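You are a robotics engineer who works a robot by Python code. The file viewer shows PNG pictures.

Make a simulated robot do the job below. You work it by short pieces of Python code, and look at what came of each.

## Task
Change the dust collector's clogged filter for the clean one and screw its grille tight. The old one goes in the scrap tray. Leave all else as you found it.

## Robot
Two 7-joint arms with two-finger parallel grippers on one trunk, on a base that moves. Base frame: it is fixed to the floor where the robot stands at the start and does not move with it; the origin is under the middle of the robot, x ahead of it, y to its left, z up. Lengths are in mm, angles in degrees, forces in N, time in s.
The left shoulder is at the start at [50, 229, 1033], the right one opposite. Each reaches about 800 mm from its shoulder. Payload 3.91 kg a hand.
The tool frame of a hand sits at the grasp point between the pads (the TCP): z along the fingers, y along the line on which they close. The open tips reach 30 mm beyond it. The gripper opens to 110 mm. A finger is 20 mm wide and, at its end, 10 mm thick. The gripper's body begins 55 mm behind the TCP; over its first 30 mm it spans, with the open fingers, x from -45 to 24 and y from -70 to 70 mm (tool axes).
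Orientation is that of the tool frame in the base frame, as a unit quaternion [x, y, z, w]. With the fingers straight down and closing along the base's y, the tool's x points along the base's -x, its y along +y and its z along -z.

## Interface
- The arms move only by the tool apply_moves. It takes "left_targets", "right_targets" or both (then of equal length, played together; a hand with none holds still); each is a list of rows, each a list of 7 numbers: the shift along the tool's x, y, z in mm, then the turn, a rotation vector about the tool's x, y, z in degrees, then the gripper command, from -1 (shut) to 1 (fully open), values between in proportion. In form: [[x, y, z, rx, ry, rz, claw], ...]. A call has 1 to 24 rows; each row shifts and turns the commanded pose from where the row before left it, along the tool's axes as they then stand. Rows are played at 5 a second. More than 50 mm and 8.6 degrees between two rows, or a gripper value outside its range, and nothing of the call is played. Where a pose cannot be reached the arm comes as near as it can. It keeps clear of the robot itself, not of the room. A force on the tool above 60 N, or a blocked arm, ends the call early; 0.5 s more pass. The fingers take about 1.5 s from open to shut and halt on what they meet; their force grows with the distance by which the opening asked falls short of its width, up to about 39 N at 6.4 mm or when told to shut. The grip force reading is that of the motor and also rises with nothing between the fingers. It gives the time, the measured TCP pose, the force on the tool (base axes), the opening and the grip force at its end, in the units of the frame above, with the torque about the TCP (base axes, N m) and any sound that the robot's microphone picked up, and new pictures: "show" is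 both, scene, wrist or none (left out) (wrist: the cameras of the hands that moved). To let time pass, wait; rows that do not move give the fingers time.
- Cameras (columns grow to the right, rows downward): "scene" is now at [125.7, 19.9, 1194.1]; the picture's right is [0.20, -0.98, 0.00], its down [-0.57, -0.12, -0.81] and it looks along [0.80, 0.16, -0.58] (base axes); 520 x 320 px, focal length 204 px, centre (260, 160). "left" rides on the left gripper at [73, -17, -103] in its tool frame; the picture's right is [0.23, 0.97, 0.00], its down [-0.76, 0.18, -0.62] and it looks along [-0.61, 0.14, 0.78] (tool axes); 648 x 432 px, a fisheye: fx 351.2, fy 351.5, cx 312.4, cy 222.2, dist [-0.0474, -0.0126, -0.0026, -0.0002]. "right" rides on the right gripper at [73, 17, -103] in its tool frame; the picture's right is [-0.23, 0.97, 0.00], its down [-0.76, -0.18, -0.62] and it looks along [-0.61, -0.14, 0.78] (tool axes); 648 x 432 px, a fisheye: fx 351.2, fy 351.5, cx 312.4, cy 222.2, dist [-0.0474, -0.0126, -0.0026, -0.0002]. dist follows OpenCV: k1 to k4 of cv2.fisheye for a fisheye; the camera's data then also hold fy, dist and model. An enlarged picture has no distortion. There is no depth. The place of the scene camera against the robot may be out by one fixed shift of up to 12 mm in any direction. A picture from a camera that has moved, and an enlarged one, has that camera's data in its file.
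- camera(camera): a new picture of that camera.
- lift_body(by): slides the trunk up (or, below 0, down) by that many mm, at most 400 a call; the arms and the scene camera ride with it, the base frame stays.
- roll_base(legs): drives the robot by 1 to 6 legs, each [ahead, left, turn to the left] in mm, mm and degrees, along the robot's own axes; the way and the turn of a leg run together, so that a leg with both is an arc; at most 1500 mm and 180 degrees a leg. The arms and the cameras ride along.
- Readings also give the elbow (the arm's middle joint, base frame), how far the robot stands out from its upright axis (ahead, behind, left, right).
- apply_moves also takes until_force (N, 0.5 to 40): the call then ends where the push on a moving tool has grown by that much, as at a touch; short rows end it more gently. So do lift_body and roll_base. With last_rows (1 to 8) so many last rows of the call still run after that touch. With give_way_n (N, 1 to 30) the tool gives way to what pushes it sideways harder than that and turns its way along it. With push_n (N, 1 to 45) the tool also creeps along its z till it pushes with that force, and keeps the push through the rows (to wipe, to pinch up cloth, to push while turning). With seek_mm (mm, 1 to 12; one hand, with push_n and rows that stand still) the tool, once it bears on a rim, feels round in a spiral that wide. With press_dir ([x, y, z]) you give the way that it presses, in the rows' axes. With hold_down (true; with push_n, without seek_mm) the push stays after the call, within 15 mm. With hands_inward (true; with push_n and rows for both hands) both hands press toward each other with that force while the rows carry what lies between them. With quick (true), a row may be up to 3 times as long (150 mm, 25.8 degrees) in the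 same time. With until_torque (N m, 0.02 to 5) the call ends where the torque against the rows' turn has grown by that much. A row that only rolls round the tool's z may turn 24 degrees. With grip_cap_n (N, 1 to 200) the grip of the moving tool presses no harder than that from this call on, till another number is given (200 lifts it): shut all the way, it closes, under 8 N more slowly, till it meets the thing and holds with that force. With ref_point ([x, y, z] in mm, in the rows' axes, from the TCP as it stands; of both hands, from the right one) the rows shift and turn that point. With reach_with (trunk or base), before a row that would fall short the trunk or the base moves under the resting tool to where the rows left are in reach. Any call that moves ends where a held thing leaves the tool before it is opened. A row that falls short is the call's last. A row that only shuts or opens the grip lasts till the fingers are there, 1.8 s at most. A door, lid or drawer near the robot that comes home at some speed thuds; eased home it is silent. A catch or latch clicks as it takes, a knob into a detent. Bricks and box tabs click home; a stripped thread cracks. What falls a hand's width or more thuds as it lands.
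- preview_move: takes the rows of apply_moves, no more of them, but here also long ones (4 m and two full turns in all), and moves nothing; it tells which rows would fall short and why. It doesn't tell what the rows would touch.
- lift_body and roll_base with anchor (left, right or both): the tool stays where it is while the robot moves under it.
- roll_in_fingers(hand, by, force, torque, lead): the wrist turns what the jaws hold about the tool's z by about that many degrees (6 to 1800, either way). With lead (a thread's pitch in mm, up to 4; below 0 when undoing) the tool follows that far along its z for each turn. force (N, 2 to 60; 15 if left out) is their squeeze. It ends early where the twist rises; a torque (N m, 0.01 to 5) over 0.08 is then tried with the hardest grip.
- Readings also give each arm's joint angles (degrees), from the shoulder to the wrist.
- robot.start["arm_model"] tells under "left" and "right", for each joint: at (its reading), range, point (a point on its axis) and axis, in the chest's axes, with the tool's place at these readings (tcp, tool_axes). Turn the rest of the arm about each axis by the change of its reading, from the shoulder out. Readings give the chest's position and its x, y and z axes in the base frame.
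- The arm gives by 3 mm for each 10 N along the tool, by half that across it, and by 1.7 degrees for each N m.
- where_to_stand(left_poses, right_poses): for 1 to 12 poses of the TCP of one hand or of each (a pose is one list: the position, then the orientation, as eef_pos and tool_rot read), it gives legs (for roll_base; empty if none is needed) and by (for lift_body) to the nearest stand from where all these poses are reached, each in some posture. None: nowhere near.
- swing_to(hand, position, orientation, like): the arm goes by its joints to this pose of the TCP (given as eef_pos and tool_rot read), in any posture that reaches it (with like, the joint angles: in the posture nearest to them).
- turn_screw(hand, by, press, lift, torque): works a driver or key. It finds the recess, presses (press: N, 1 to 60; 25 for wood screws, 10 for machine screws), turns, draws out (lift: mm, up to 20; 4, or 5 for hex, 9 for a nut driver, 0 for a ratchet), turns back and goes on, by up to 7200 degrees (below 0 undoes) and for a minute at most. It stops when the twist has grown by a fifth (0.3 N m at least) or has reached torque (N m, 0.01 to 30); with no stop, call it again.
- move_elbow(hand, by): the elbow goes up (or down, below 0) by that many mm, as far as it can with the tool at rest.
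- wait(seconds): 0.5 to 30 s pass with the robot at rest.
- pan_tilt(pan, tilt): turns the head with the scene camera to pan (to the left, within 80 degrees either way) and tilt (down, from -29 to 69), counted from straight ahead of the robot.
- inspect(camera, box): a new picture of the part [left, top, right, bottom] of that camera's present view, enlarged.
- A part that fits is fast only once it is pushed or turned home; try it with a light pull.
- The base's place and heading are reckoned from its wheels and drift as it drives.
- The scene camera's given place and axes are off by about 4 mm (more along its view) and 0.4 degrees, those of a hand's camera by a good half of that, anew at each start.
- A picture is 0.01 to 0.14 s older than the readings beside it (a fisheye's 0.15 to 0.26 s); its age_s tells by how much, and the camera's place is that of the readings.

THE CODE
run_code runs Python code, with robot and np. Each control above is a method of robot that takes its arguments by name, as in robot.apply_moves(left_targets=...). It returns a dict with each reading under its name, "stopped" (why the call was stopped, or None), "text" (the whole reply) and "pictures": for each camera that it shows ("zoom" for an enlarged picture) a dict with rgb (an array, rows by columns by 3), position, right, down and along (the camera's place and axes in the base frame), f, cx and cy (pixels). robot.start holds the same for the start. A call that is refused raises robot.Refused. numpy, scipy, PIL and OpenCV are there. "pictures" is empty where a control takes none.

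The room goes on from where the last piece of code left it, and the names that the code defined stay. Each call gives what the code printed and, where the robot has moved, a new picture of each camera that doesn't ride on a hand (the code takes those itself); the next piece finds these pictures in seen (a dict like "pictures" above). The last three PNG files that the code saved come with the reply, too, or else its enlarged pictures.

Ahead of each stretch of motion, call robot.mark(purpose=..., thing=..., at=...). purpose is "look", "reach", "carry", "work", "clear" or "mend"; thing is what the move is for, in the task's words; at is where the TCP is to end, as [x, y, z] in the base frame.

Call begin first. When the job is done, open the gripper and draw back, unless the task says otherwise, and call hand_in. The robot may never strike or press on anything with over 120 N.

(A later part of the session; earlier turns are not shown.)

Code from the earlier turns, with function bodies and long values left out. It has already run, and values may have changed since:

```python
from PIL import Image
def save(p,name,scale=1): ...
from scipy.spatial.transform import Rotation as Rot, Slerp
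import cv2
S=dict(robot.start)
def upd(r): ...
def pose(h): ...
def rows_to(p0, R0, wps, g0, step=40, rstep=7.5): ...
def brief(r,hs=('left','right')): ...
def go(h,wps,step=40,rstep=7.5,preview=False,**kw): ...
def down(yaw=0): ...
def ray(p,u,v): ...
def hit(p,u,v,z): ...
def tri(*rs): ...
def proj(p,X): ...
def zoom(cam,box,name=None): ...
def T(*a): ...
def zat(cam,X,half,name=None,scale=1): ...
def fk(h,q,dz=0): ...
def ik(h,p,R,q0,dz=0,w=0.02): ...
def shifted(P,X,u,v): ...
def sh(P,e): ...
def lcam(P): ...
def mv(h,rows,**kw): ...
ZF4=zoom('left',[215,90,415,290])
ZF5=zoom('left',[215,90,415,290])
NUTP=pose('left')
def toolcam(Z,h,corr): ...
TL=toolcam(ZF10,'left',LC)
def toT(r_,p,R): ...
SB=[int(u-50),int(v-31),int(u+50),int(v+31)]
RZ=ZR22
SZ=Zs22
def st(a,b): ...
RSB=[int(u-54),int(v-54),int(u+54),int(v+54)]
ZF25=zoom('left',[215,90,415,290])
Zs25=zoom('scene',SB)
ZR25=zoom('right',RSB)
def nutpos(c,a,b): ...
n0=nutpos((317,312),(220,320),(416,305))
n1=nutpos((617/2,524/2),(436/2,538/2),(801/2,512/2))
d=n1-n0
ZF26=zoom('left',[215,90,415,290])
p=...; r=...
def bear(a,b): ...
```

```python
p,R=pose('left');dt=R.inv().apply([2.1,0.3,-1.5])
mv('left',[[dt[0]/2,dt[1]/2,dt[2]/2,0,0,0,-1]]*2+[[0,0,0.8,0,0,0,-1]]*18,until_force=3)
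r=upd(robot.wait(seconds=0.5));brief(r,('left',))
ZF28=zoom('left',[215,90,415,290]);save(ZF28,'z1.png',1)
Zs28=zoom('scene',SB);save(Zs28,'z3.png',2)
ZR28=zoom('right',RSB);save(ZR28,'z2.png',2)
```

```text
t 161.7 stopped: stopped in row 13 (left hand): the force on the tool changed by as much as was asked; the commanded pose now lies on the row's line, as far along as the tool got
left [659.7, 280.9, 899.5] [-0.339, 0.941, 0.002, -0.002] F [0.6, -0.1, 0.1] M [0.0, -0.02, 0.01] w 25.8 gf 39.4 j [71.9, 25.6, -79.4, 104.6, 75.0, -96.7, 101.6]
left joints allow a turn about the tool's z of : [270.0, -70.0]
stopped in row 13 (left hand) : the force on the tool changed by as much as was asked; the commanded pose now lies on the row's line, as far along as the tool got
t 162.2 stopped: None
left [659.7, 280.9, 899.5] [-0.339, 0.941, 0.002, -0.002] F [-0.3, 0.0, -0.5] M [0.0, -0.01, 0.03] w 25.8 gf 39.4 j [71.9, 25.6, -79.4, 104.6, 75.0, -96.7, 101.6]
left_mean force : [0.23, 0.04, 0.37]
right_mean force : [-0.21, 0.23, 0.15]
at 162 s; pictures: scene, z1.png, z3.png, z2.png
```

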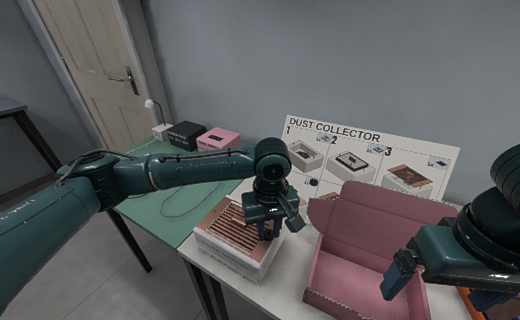

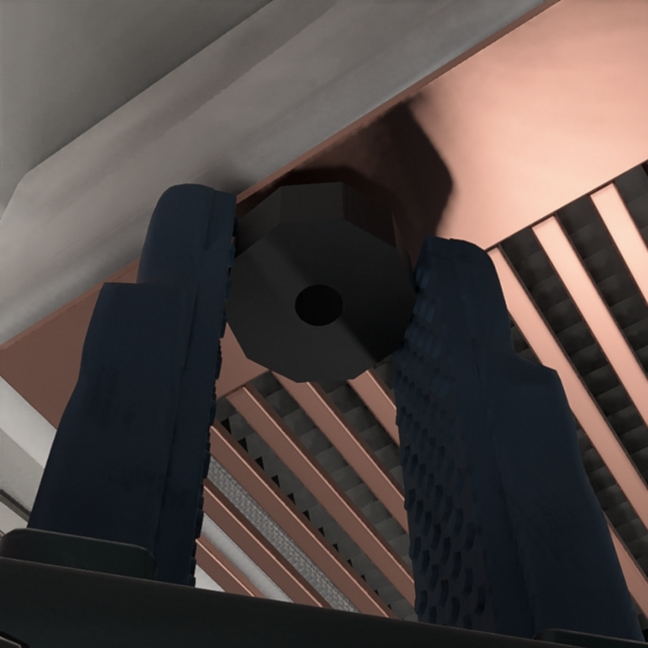

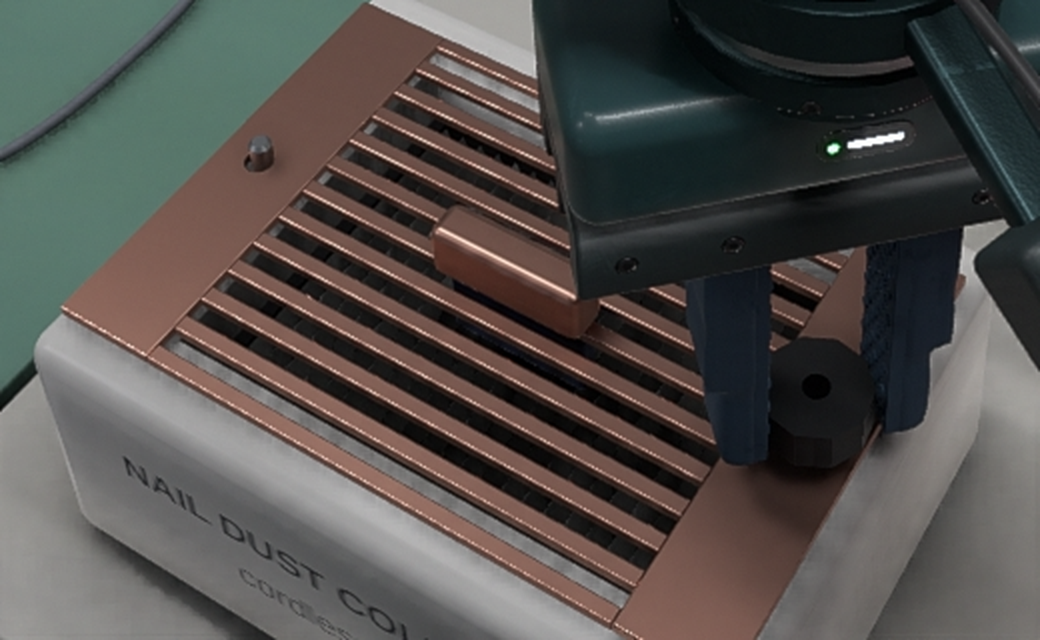

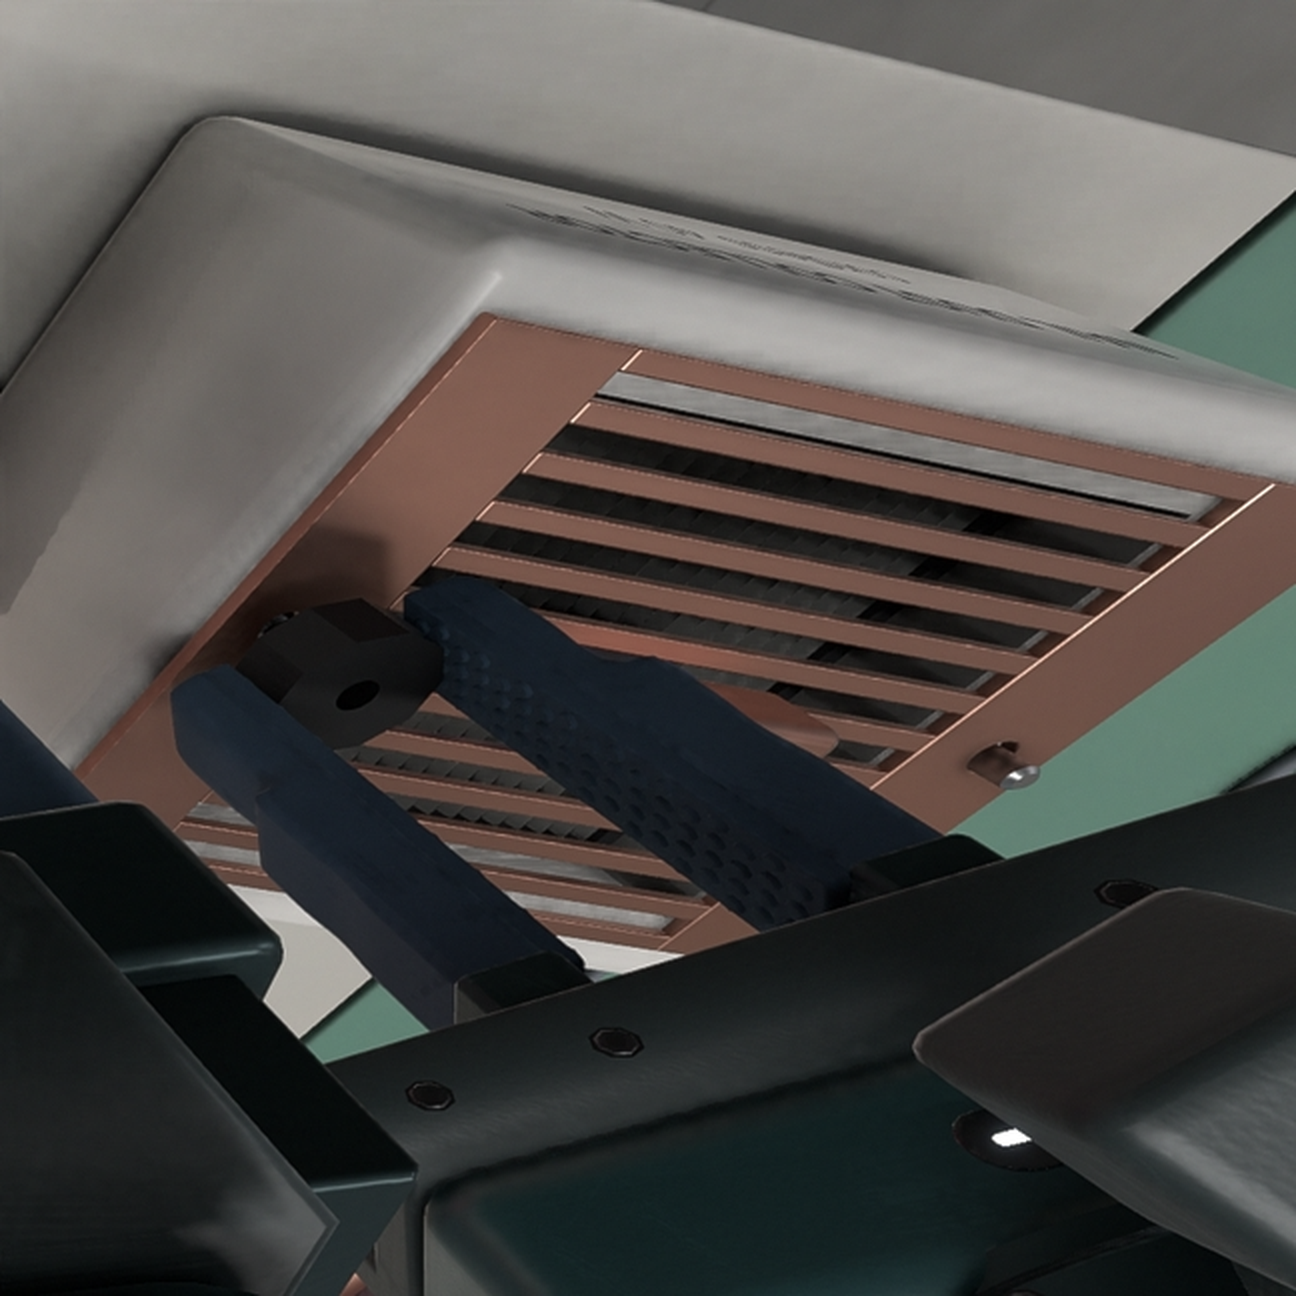

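```python
print(bear((816,386),(358,695)))
robot.mark(purpose='work',thing='grille nut',at=[659.5,281,894])
r=upd(robot.roll_in_fingers(hand='left',by=720,force=15,lead=1.0));brief(r,('left',))
ZF29=zoom('left',[215,90,415,290]);save(ZF29,'z1.png',1)
Zs29=zoom('scene',SB);save(Zs29,'z3.png',2)
ZR29=zoom('right',RSB);save(ZR29,'z2.png',2)
```

```text
(array([661.7, 280.9, 885.1]), array([661.7, 280.9, 878.9]))
t 187.8 stopped: None
left [658.1, 280.3, 897.2] [0.94, 0.342, 0.0, -0.002] F [-0.6, 0.4, 0.9] M [-0.03, 0.0, 0.02] w 41.2 gf 0.0 j [68.3, 24.9, -75.5, 104.8, 72.0, -99.6, -79.0]
left_mean force : [0.16, -0.11, 0.26]
right_mean force : [-0.18, -0.03, -0.03]
fingers rolled : 720.0
strokes : 5
at 188 s; pictures: scene, z1.png, z3.png, z2.png
```

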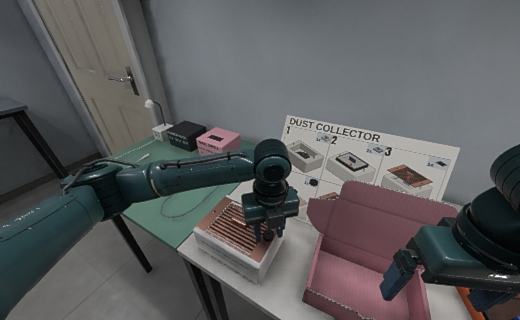

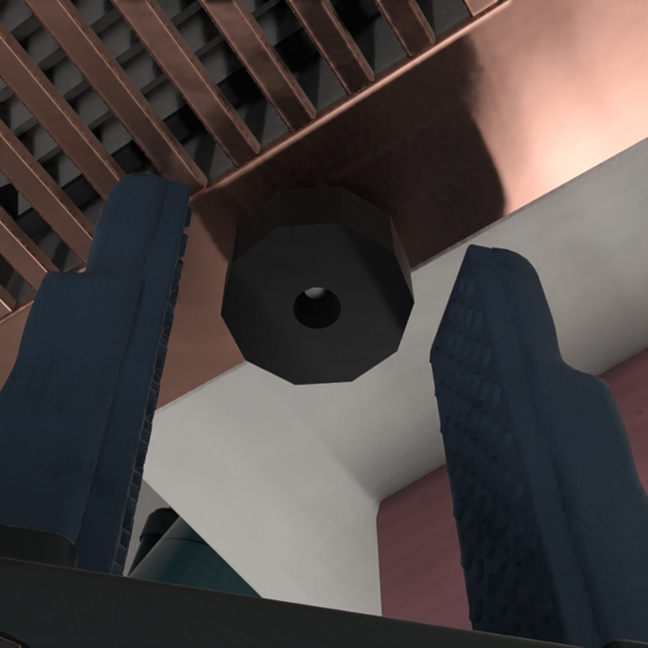

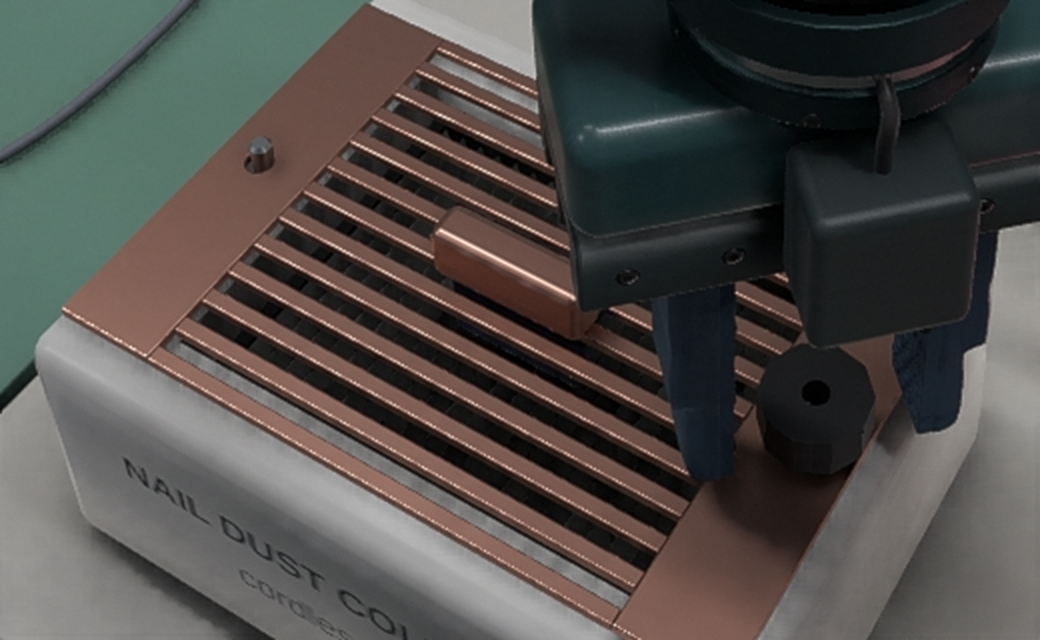

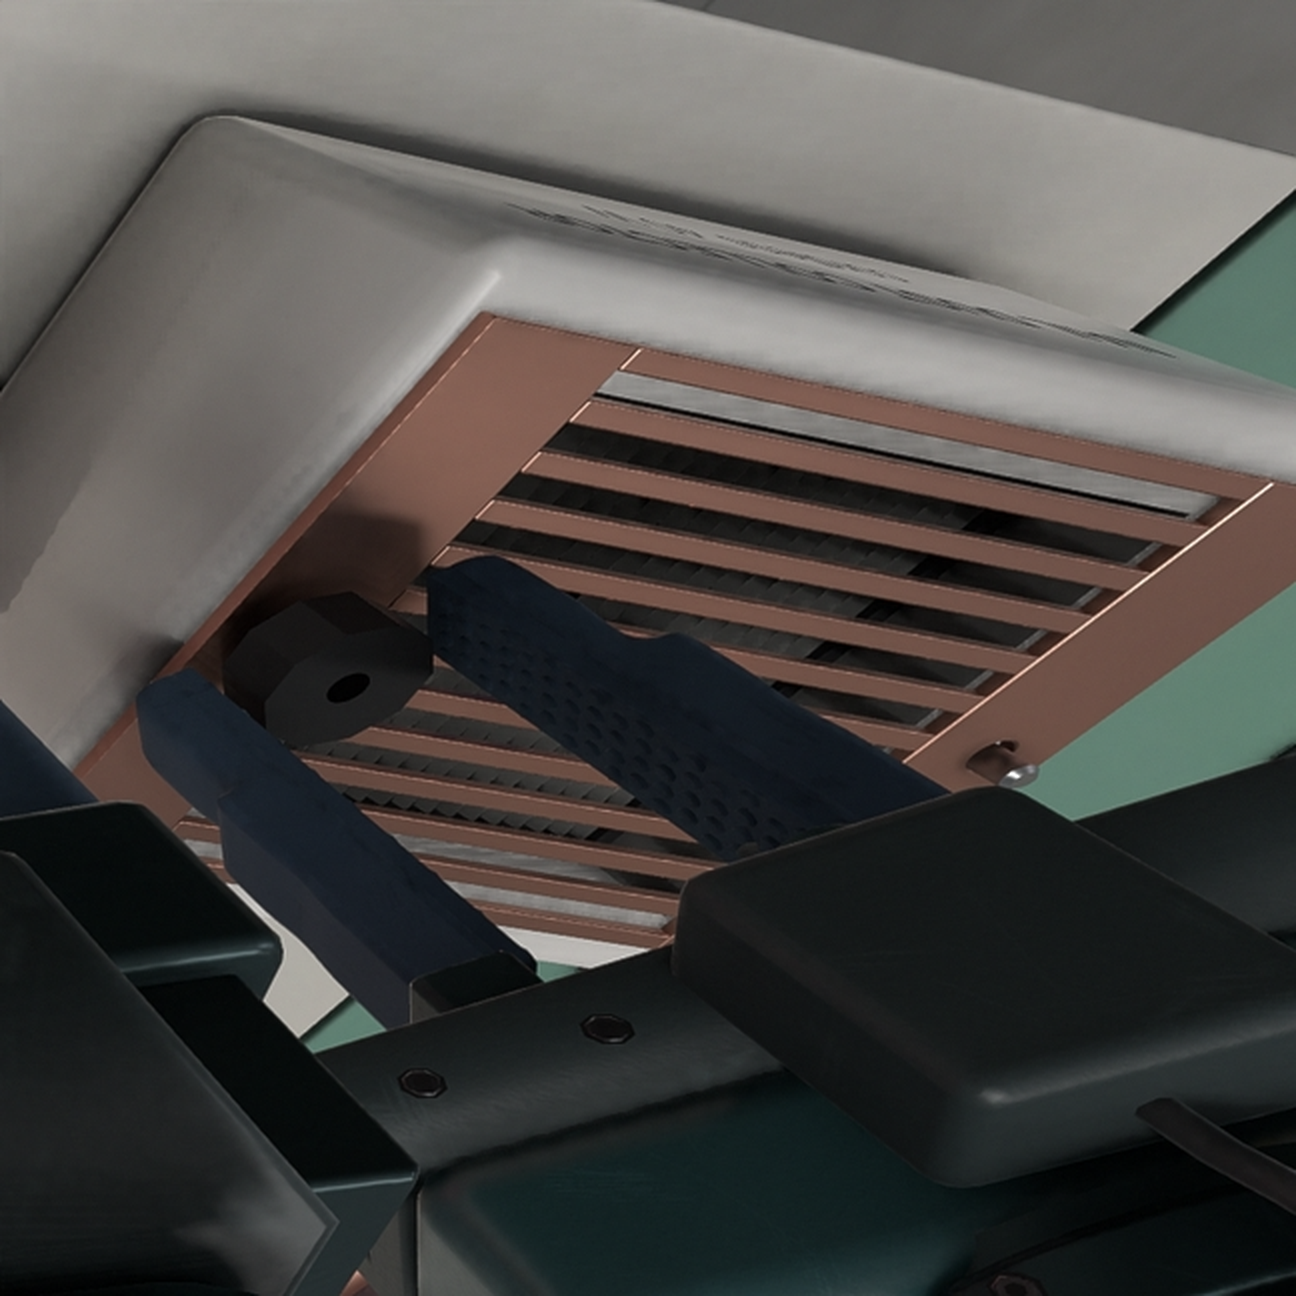

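```python
print(bear((815,392),(348,688)))
robot.mark(purpose='work',thing='grille nut',at=[659.5,281,894])
mv('left',[[0,0,0,0,0,-22.5,-0.25]]*8)
r=upd(robot.roll_in_fingers(hand='left',by=1440,force=15,lead=1.0));brief(r,('left',))
ZF30=zoom('left',[215,90,415,290]);save(ZF30,'z1.png',1)
Zs30=zoom('scene',SB);save(Zs30,'z3.png',2)
ZR30=zoom('right',RSB);save(ZR30,'z2.png',2)
```

```text
(array([661.9, 281.1, 882.3]), array([661.9, 281.1, 876.5]))
t 189.9 stopped: None
left [658.1, 280.0, 897.0] [-0.34, 0.941, 0.002, -0.001] F [0.1, 0.3, -1.5] M [-0.01, 0.0, -0.01] w 41.2 gf 0.1 j [65.2, 24.0, -71.9, 104.6, 69.7, -102.5, 99.9]
left joints allow a turn about the tool's z of : [270.0, -70.0]
t 230.2 stopped: it turns too hard, or the strokes slip, at about 0.40 N m
left [659.7, 281.8, 895.7] [0.845, 0.535, 0.0, -0.001] F [-0.7, -0.3, -0.3] M [0.01, 0.03, -0.01] w 40.9 gf 0.1 j [65.7, 24.4, -72.8, 104.7, 70.2, -101.6, -55.1]
left_mean force : [0.18, 0.17, -0.5]
right_mean force : [-0.17, 0.33, -0.3]
fingers rolled : 756.0
strokes : 8
at 230 s; pictures: scene, z1.png, z3.png, z2.png
```

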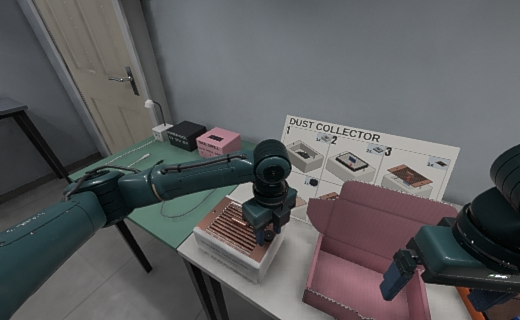

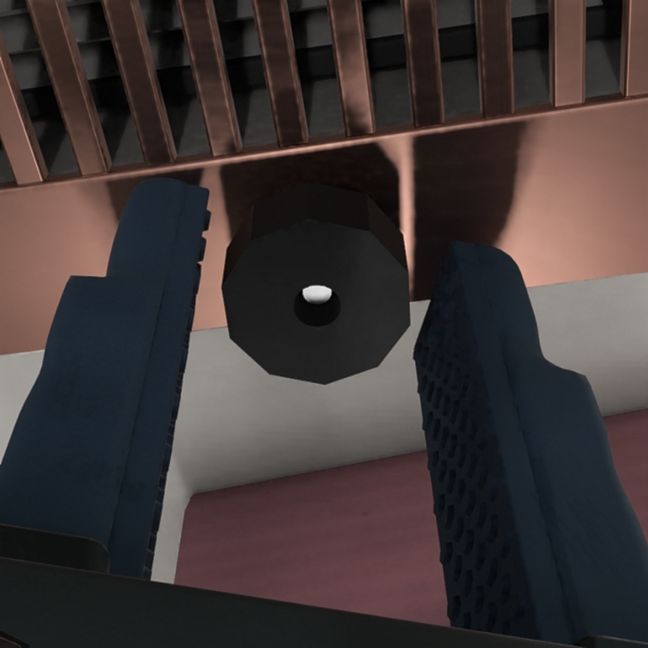

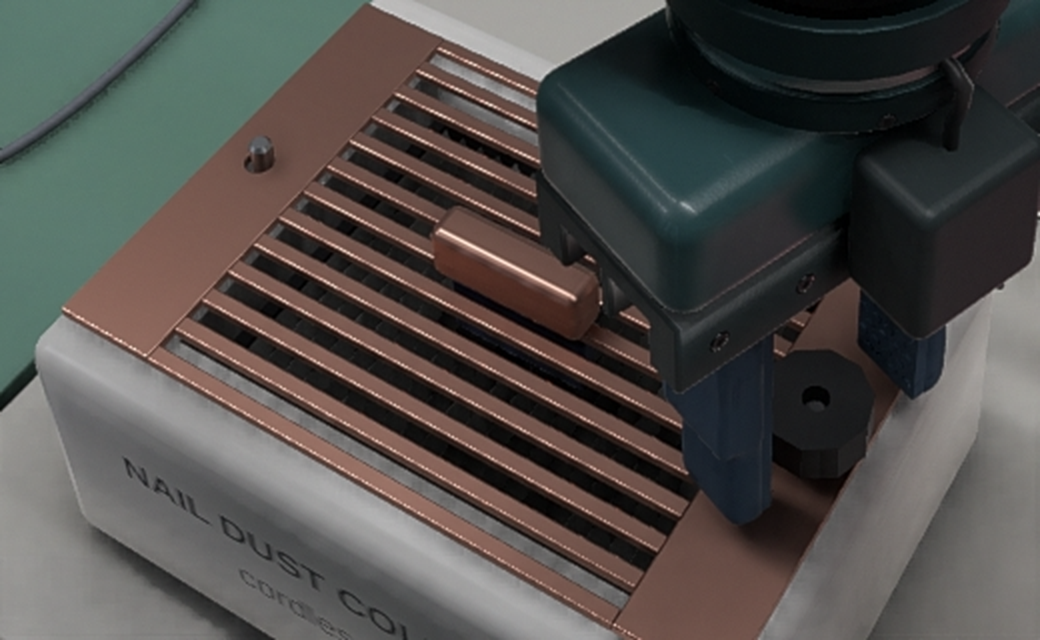

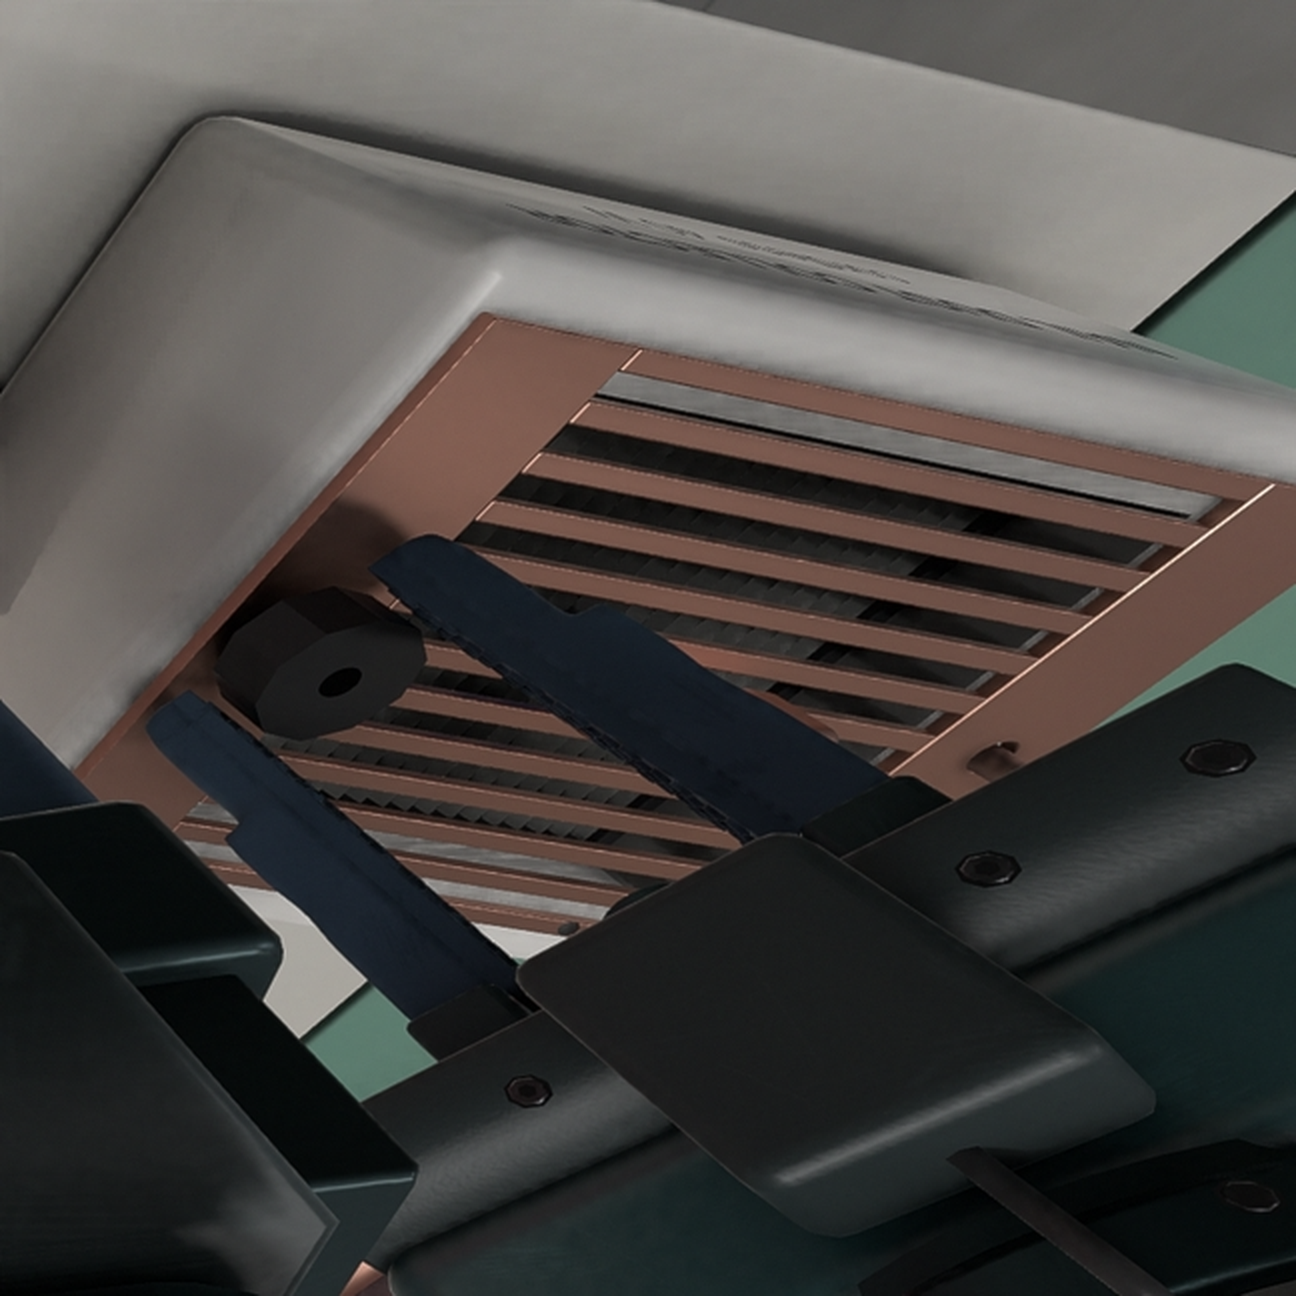

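```python
print(r['text'][-400:])
print(bear((815,398),(340,682)))
def crop(Z,box,k=5,g=0.5):
    a=np.asarray(Z['rgb']).astype(float)[box[1]:box[3],box[0]:box[2]]/255
    return cv2.resize((a**g*255).astype(np.uint8),None,fx=k,fy=k,interpolation=cv2.INTER_CUBIC)
Image.fromarray(np.hstack([crop(Z,(285,275,350,340),6) for Z in(ZF4,ZF5,ZF30)])).save('c1.png')
p,R=pose('left');c=hit(TL,317,306,19)
print([round(np.degrees(np.arctan2(*R.apply(hit(TL,u,v,19)-c)[[1,0]]))%36,1) for u,v in[(222,286),(230,338),(270,375),(326,384),(379,366),(410,323),(408,272),(370,231),(252,240)]])
R0=Rot.from_quat([0.345,0.939,0.001,0.002]);c=hit(TL,316,310,18)
print([round(np.degrees(np.arctan2(*R0.apply(hit(TL,u,v,18)-c)[[1,0]]))%36,1) for u,v in[(218,318),(244,365),(297,388),(352,385),(399,353),(415,303)]])
```

```text
w: [615.0, -293.0, 1175.9]
trunk travel left (down, up): [-366.0, 137.0]
robot x, y, heading: [276.1, 116.5, 14.7]
stands out: [470.0, 295.0, 402.0, 543.0]
chest position: [275.9, 118.6, 1147.0]
chest axes: [[0.9673, 0.2535, 0.0], [-0.2535, 0.9673, 0.0], [0.0, 0.0, 1.0]]
head pan, tilt: [11.7, 35.7]
fingers rolled: 756.0
strokes: 8
stopped: it turns too hard, or the strokes slip, at about 0.40 N m
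(array([661.8, 281.1, 880.1]), array([661.8, 281.1, 874.7]))
[np.float64(10.0), np.float64(11.0), np.float64(11.6), np.float64(11.5), np.float64(11.4), np.float64(11.8), np.float64(11.3), np.float64(10.6), np.float64(10.0)]
[np.float64(32.2), np.float64(32.6), np.float64(33.0), np.float64(31.1), np.float64(31.6), np.float64(31.5)]
at 230 s; pictures: c1.png
```

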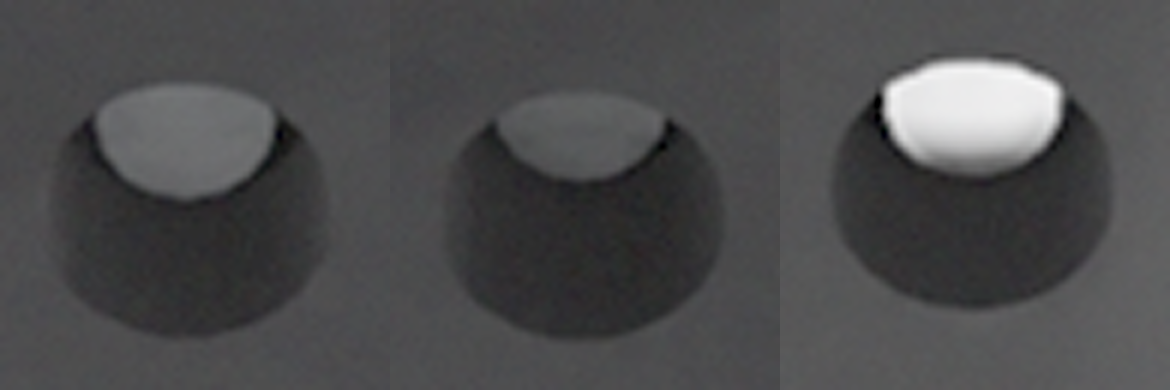

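```python
robot.mark(purpose='work',thing='grille nut',at=[659.5,281,895])
mv('left',[[0,0,0.3,0,0,-9,-0.25]]*2+[[0,0,0,0,0,0,-1]])
y0=pose('left')[1]
r=mv('left',[[0,0,0,0,0,0.4,-1]]*24,until_torque=0.38)
print(np.degrees((y0.inv()*pose('left')[1]).as_rotvec()))
ZF31=zoom('left',[215,90,415,290]);save(ZF31,'z1.png',1)
Zs31=zoom('scene',SB);save(Zs31,'z3.png',2)
```

```text
t 231.7 stopped: None
left [658.9, 281.0, 894.8] [0.75, 0.661, 0.0, -0.001] F [0.0, -0.8, 0.1] M [-0.01, 0.1, 0.04] w 25.8 gf 39.5 j [66.7, 24.7, -74.0, 104.7, 70.9, -100.6, -36.7]
left joints allow a turn about the tool's z of : [140.0, -210.0]
t 240.3 stopped: None
left [658.9, 281.1, 894.8] [0.803, 0.596, 0.0, 0.0] F [0.6, -0.4, -0.7] M [0.02, 0.1, 0.19] w 25.6 gf 38.9 j [67.4, 24.9, -74.8, 104.8, 71.4, -99.9, -45.9]
left joints allow a turn about the tool's z of : [130.0, -220.0]
[-0.1 -0.1  9.6]
at 240 s; pictures: scene, z1.png, z3.png
```

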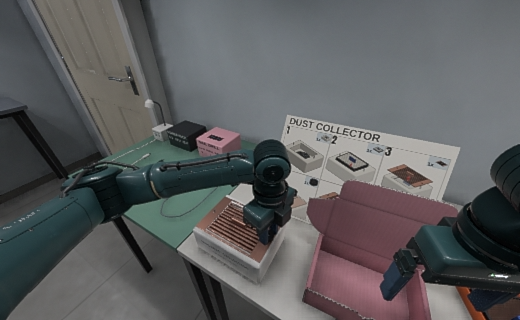

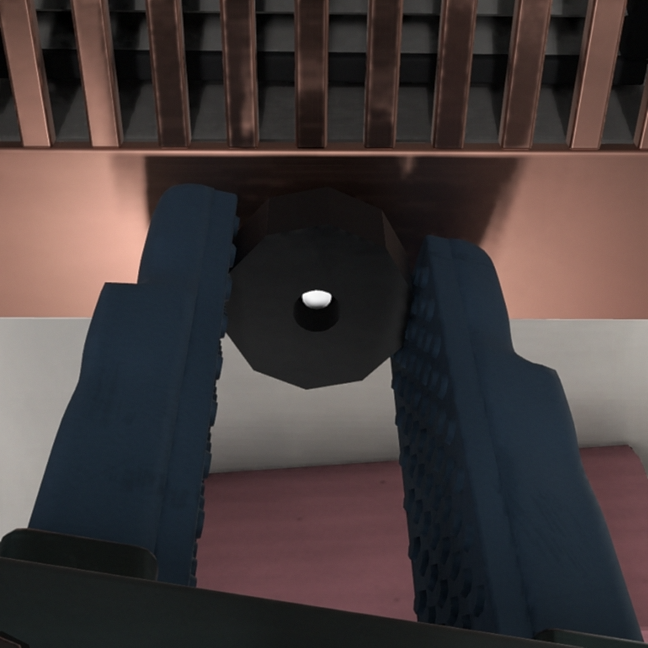

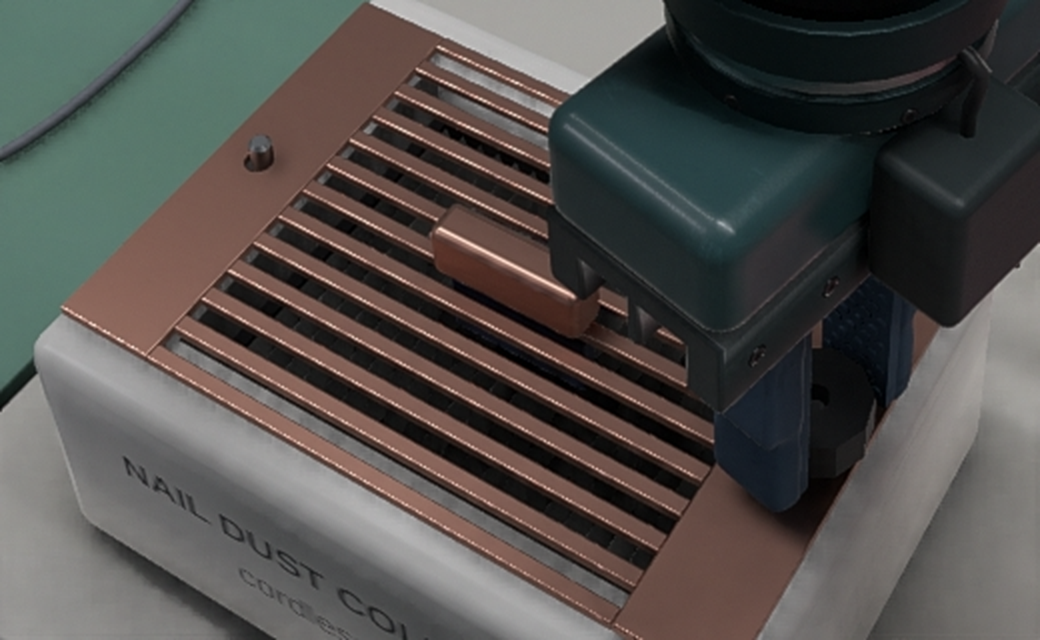

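```python
p,R=pose('left');c=hit(TL,316,310,18.5)
print([round(np.degrees(np.arctan2(*R.apply(hit(TL,u,v,18.5)-c)[[1,0]]))%36,1) for u,v in[(254,371),(307,389),(362,380)]])
y0=R
r=mv('left',[[0,0,0,0,0,1.0,-1]]*24,until_torque=0.25)
print(np.degrees((y0.inv()*pose('left')[1]).as_rotvec()))
ZF32=zoom('left',[215,90,415,290]);save(ZF32,'z1.png',1)
Zs32=zoom('scene',SB);save(Zs32,'z3.png',2)
```

```text
[np.float64(9.3), np.float64(8.8), np.float64(7.7)]
t 245.2 stopped: stopped in row 19 (left hand): the torque grew by the amount asked; the commanded pose is now the measured one
left [659.1, 281.4, 895.1] [0.882, 0.471, 0.001, 0.0] F [-0.2, 0.8, -0.3] M [0.11, 0.15, -0.09] w 24.7 gf 38.6 j [68.6, 25.2, -76.2, 104.8, 72.2, -98.9, -62.6]
left joints allow a turn about the tool's z of : [110.0, -240.0]
stopped in row 19 (left hand) : the torque grew by the amount asked; the commanded pose is now the measured one
[-0.1  0.1 17. ]
at 245 s; pictures: scene, z1.png, z3.png
```

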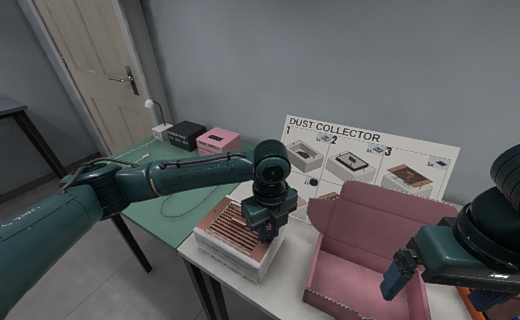

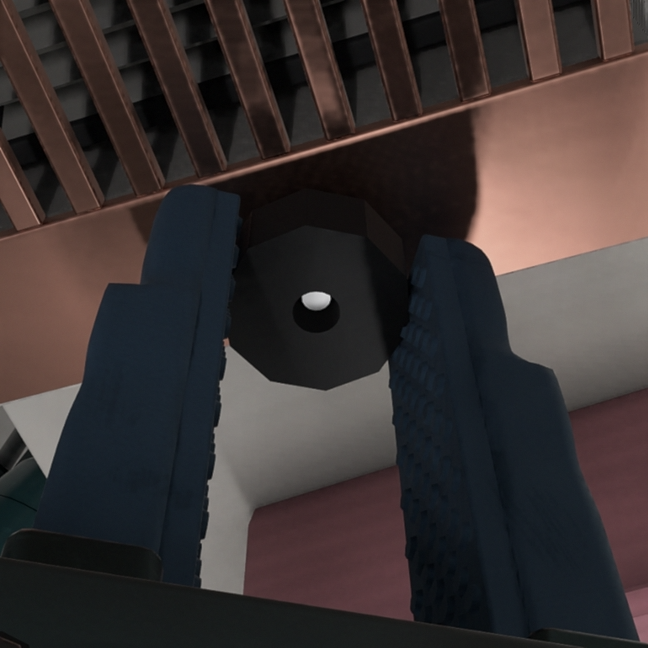

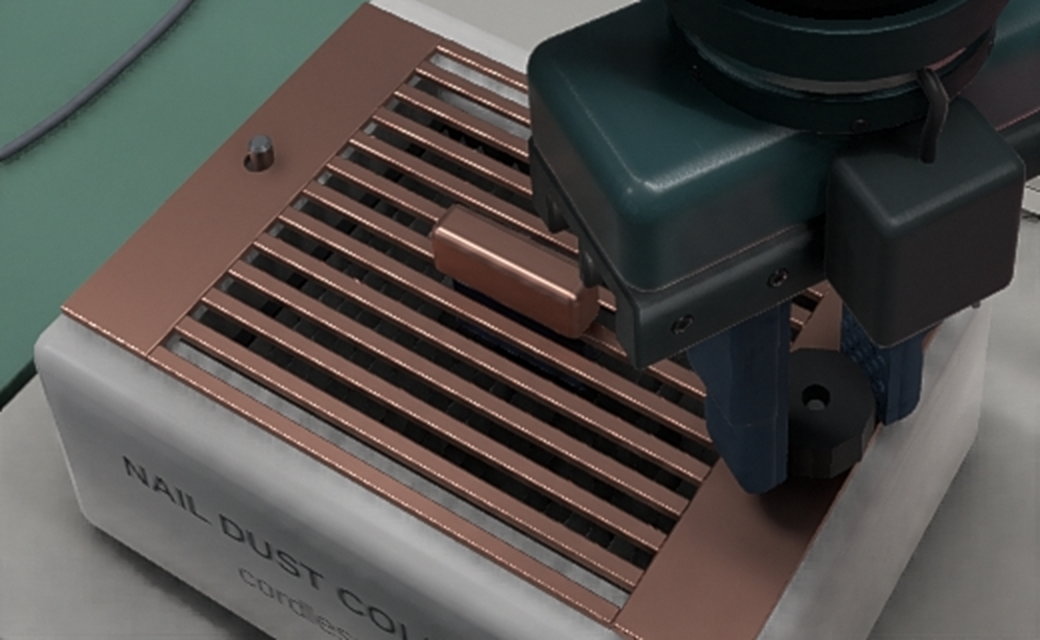

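```python
p,R=pose('left');c=hit(TL,316,312,18.5)
print([round(np.degrees(np.arctan2(*R.apply(hit(TL,u,v,18.5)-c)[[1,0]]))%36,1) for u,v in[(229,345),(270,382),(325,390),(378,372)]])
print([l for l in r['text'].split('\n') if 'sound' in l or 'heard' in l])
robot.mark(purpose='clear',thing='grille nut',at=[520,520,1010])
mv('left',[[0,0,0,0,0,0,-0.1]])
p,R=pose('left')
W=[([p[0],p[1],935],None,-0.1,2),([520,520,1010],down(-70),1)]
pr=go('left',W,preview=True)
if 'every row' in pr['text']: go('left',W)
r=upd(robot.wait(seconds=0.5))
Zs33=zoom('scene',SB);save(Zs33,'z3.png',2)
ZR33=zoom('right',RSB);save(ZR33,'z2.png',2)
PR33=robot.camera(camera='right')['pictures']['right'];save(PR33,'right.png',2)
```

```text
[np.float64(3.3), np.float64(4.0), np.float64(3.0), np.float64(2.8)]
[]
t 246.8 stopped: None
left [658.0, 281.8, 893.0] [0.88, 0.474, 0.0, -0.001] F [0.9, -0.1, -0.1] M [0.0, -0.02, -0.02] w 50.0 gf 0.1 j [68.5, 25.2, -76.2, 104.7, 72.1, -98.9, -62.2]
left_mean force : [0.05, 0.26, 0.03]
right_mean force : [-0.06, 0.19, 0.0]
left joints allow a turn about the tool's z of : [110.0, -240.0]
10 every row is in reach
t 249.2 stopped: None
left [519.2, 519.2, 1010.5] [0.573, 0.82, -0.002, 0.001] F [0.6, 0.1, -0.2] M [0.03, 0.03, -0.01] w 110.1 gf 0.1 j [72.9, 78.8, -59.5, 127.0, 96.0, -102.8, -36.6]
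left joints allow a turn about the tool's z of : [130.0, -200.0]
at 250 s; pictures: scene, z3.png, z2.png, right.png
```

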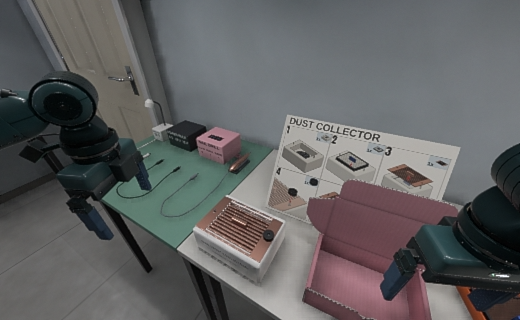

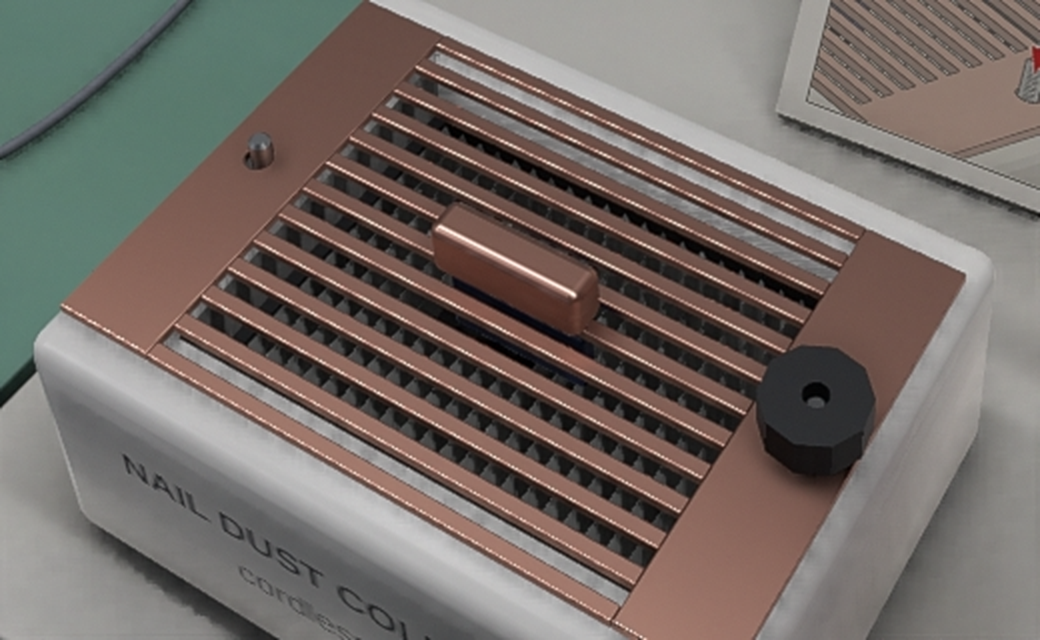

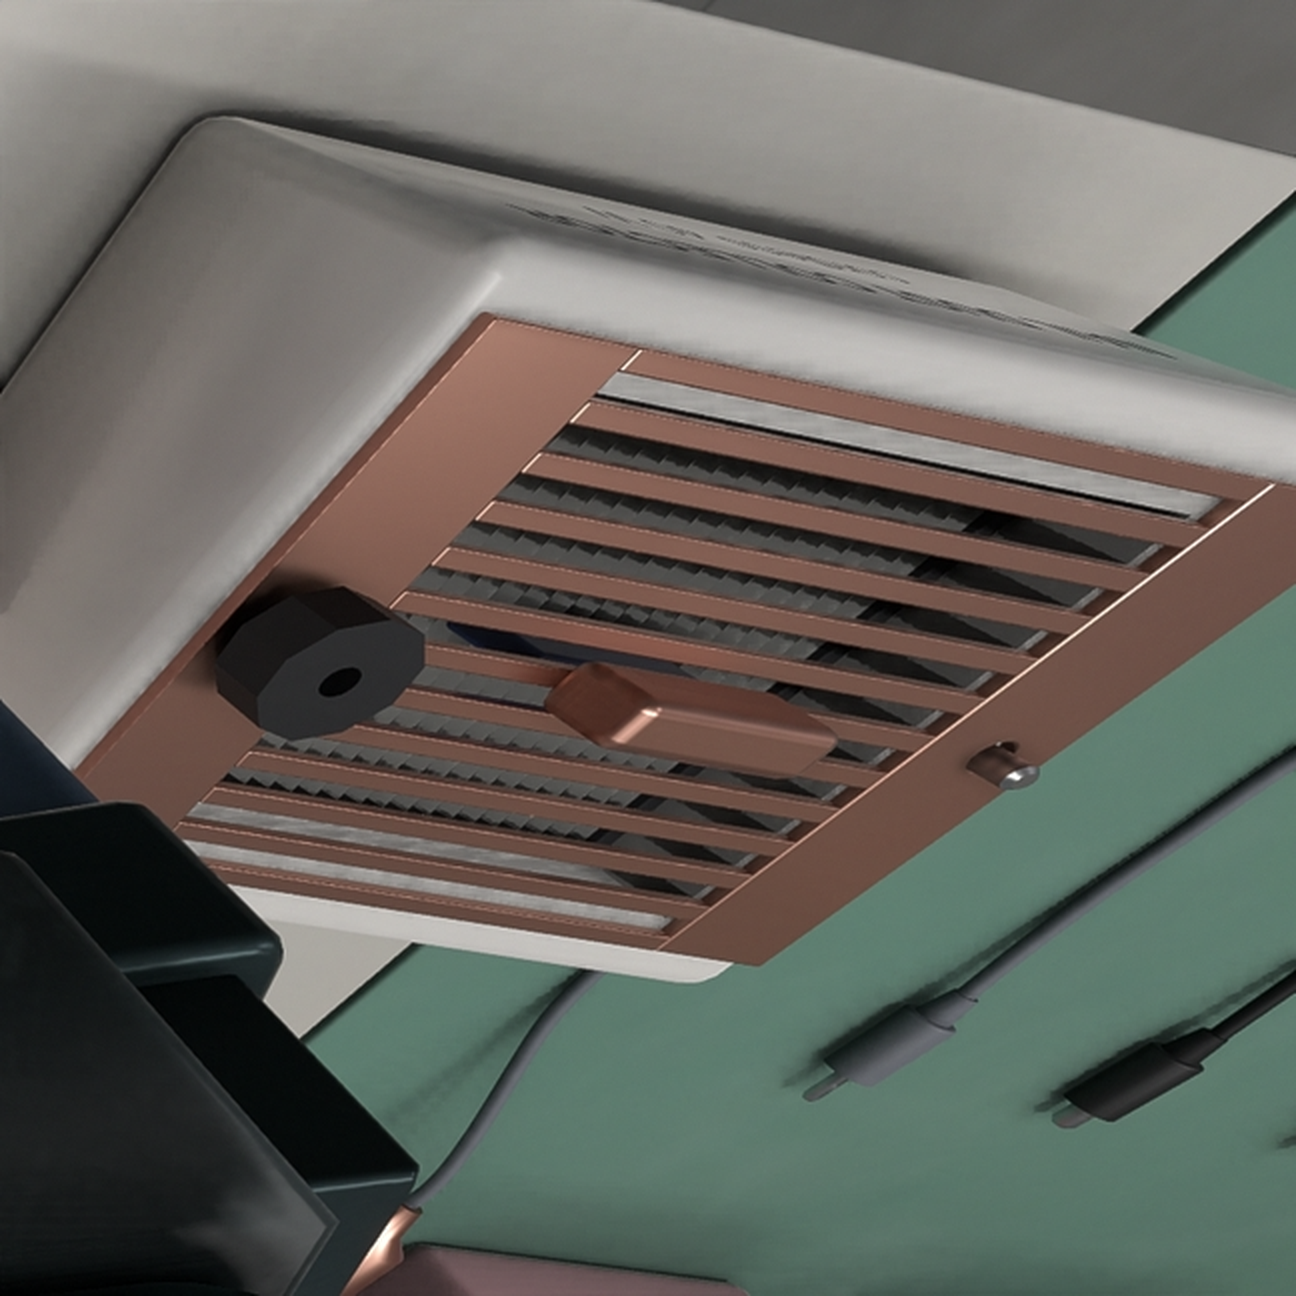

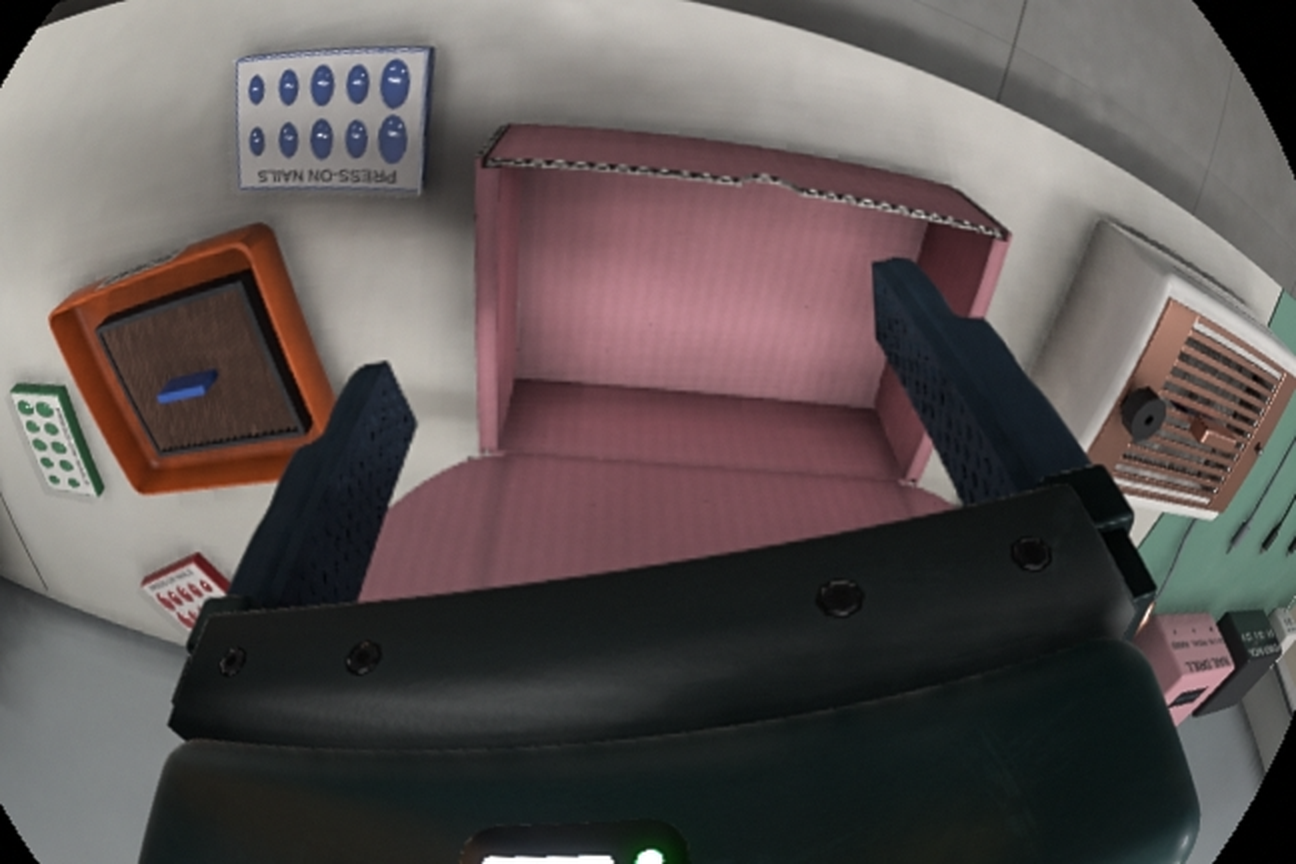

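Request:
hand_in()

```text
Handed in.
```

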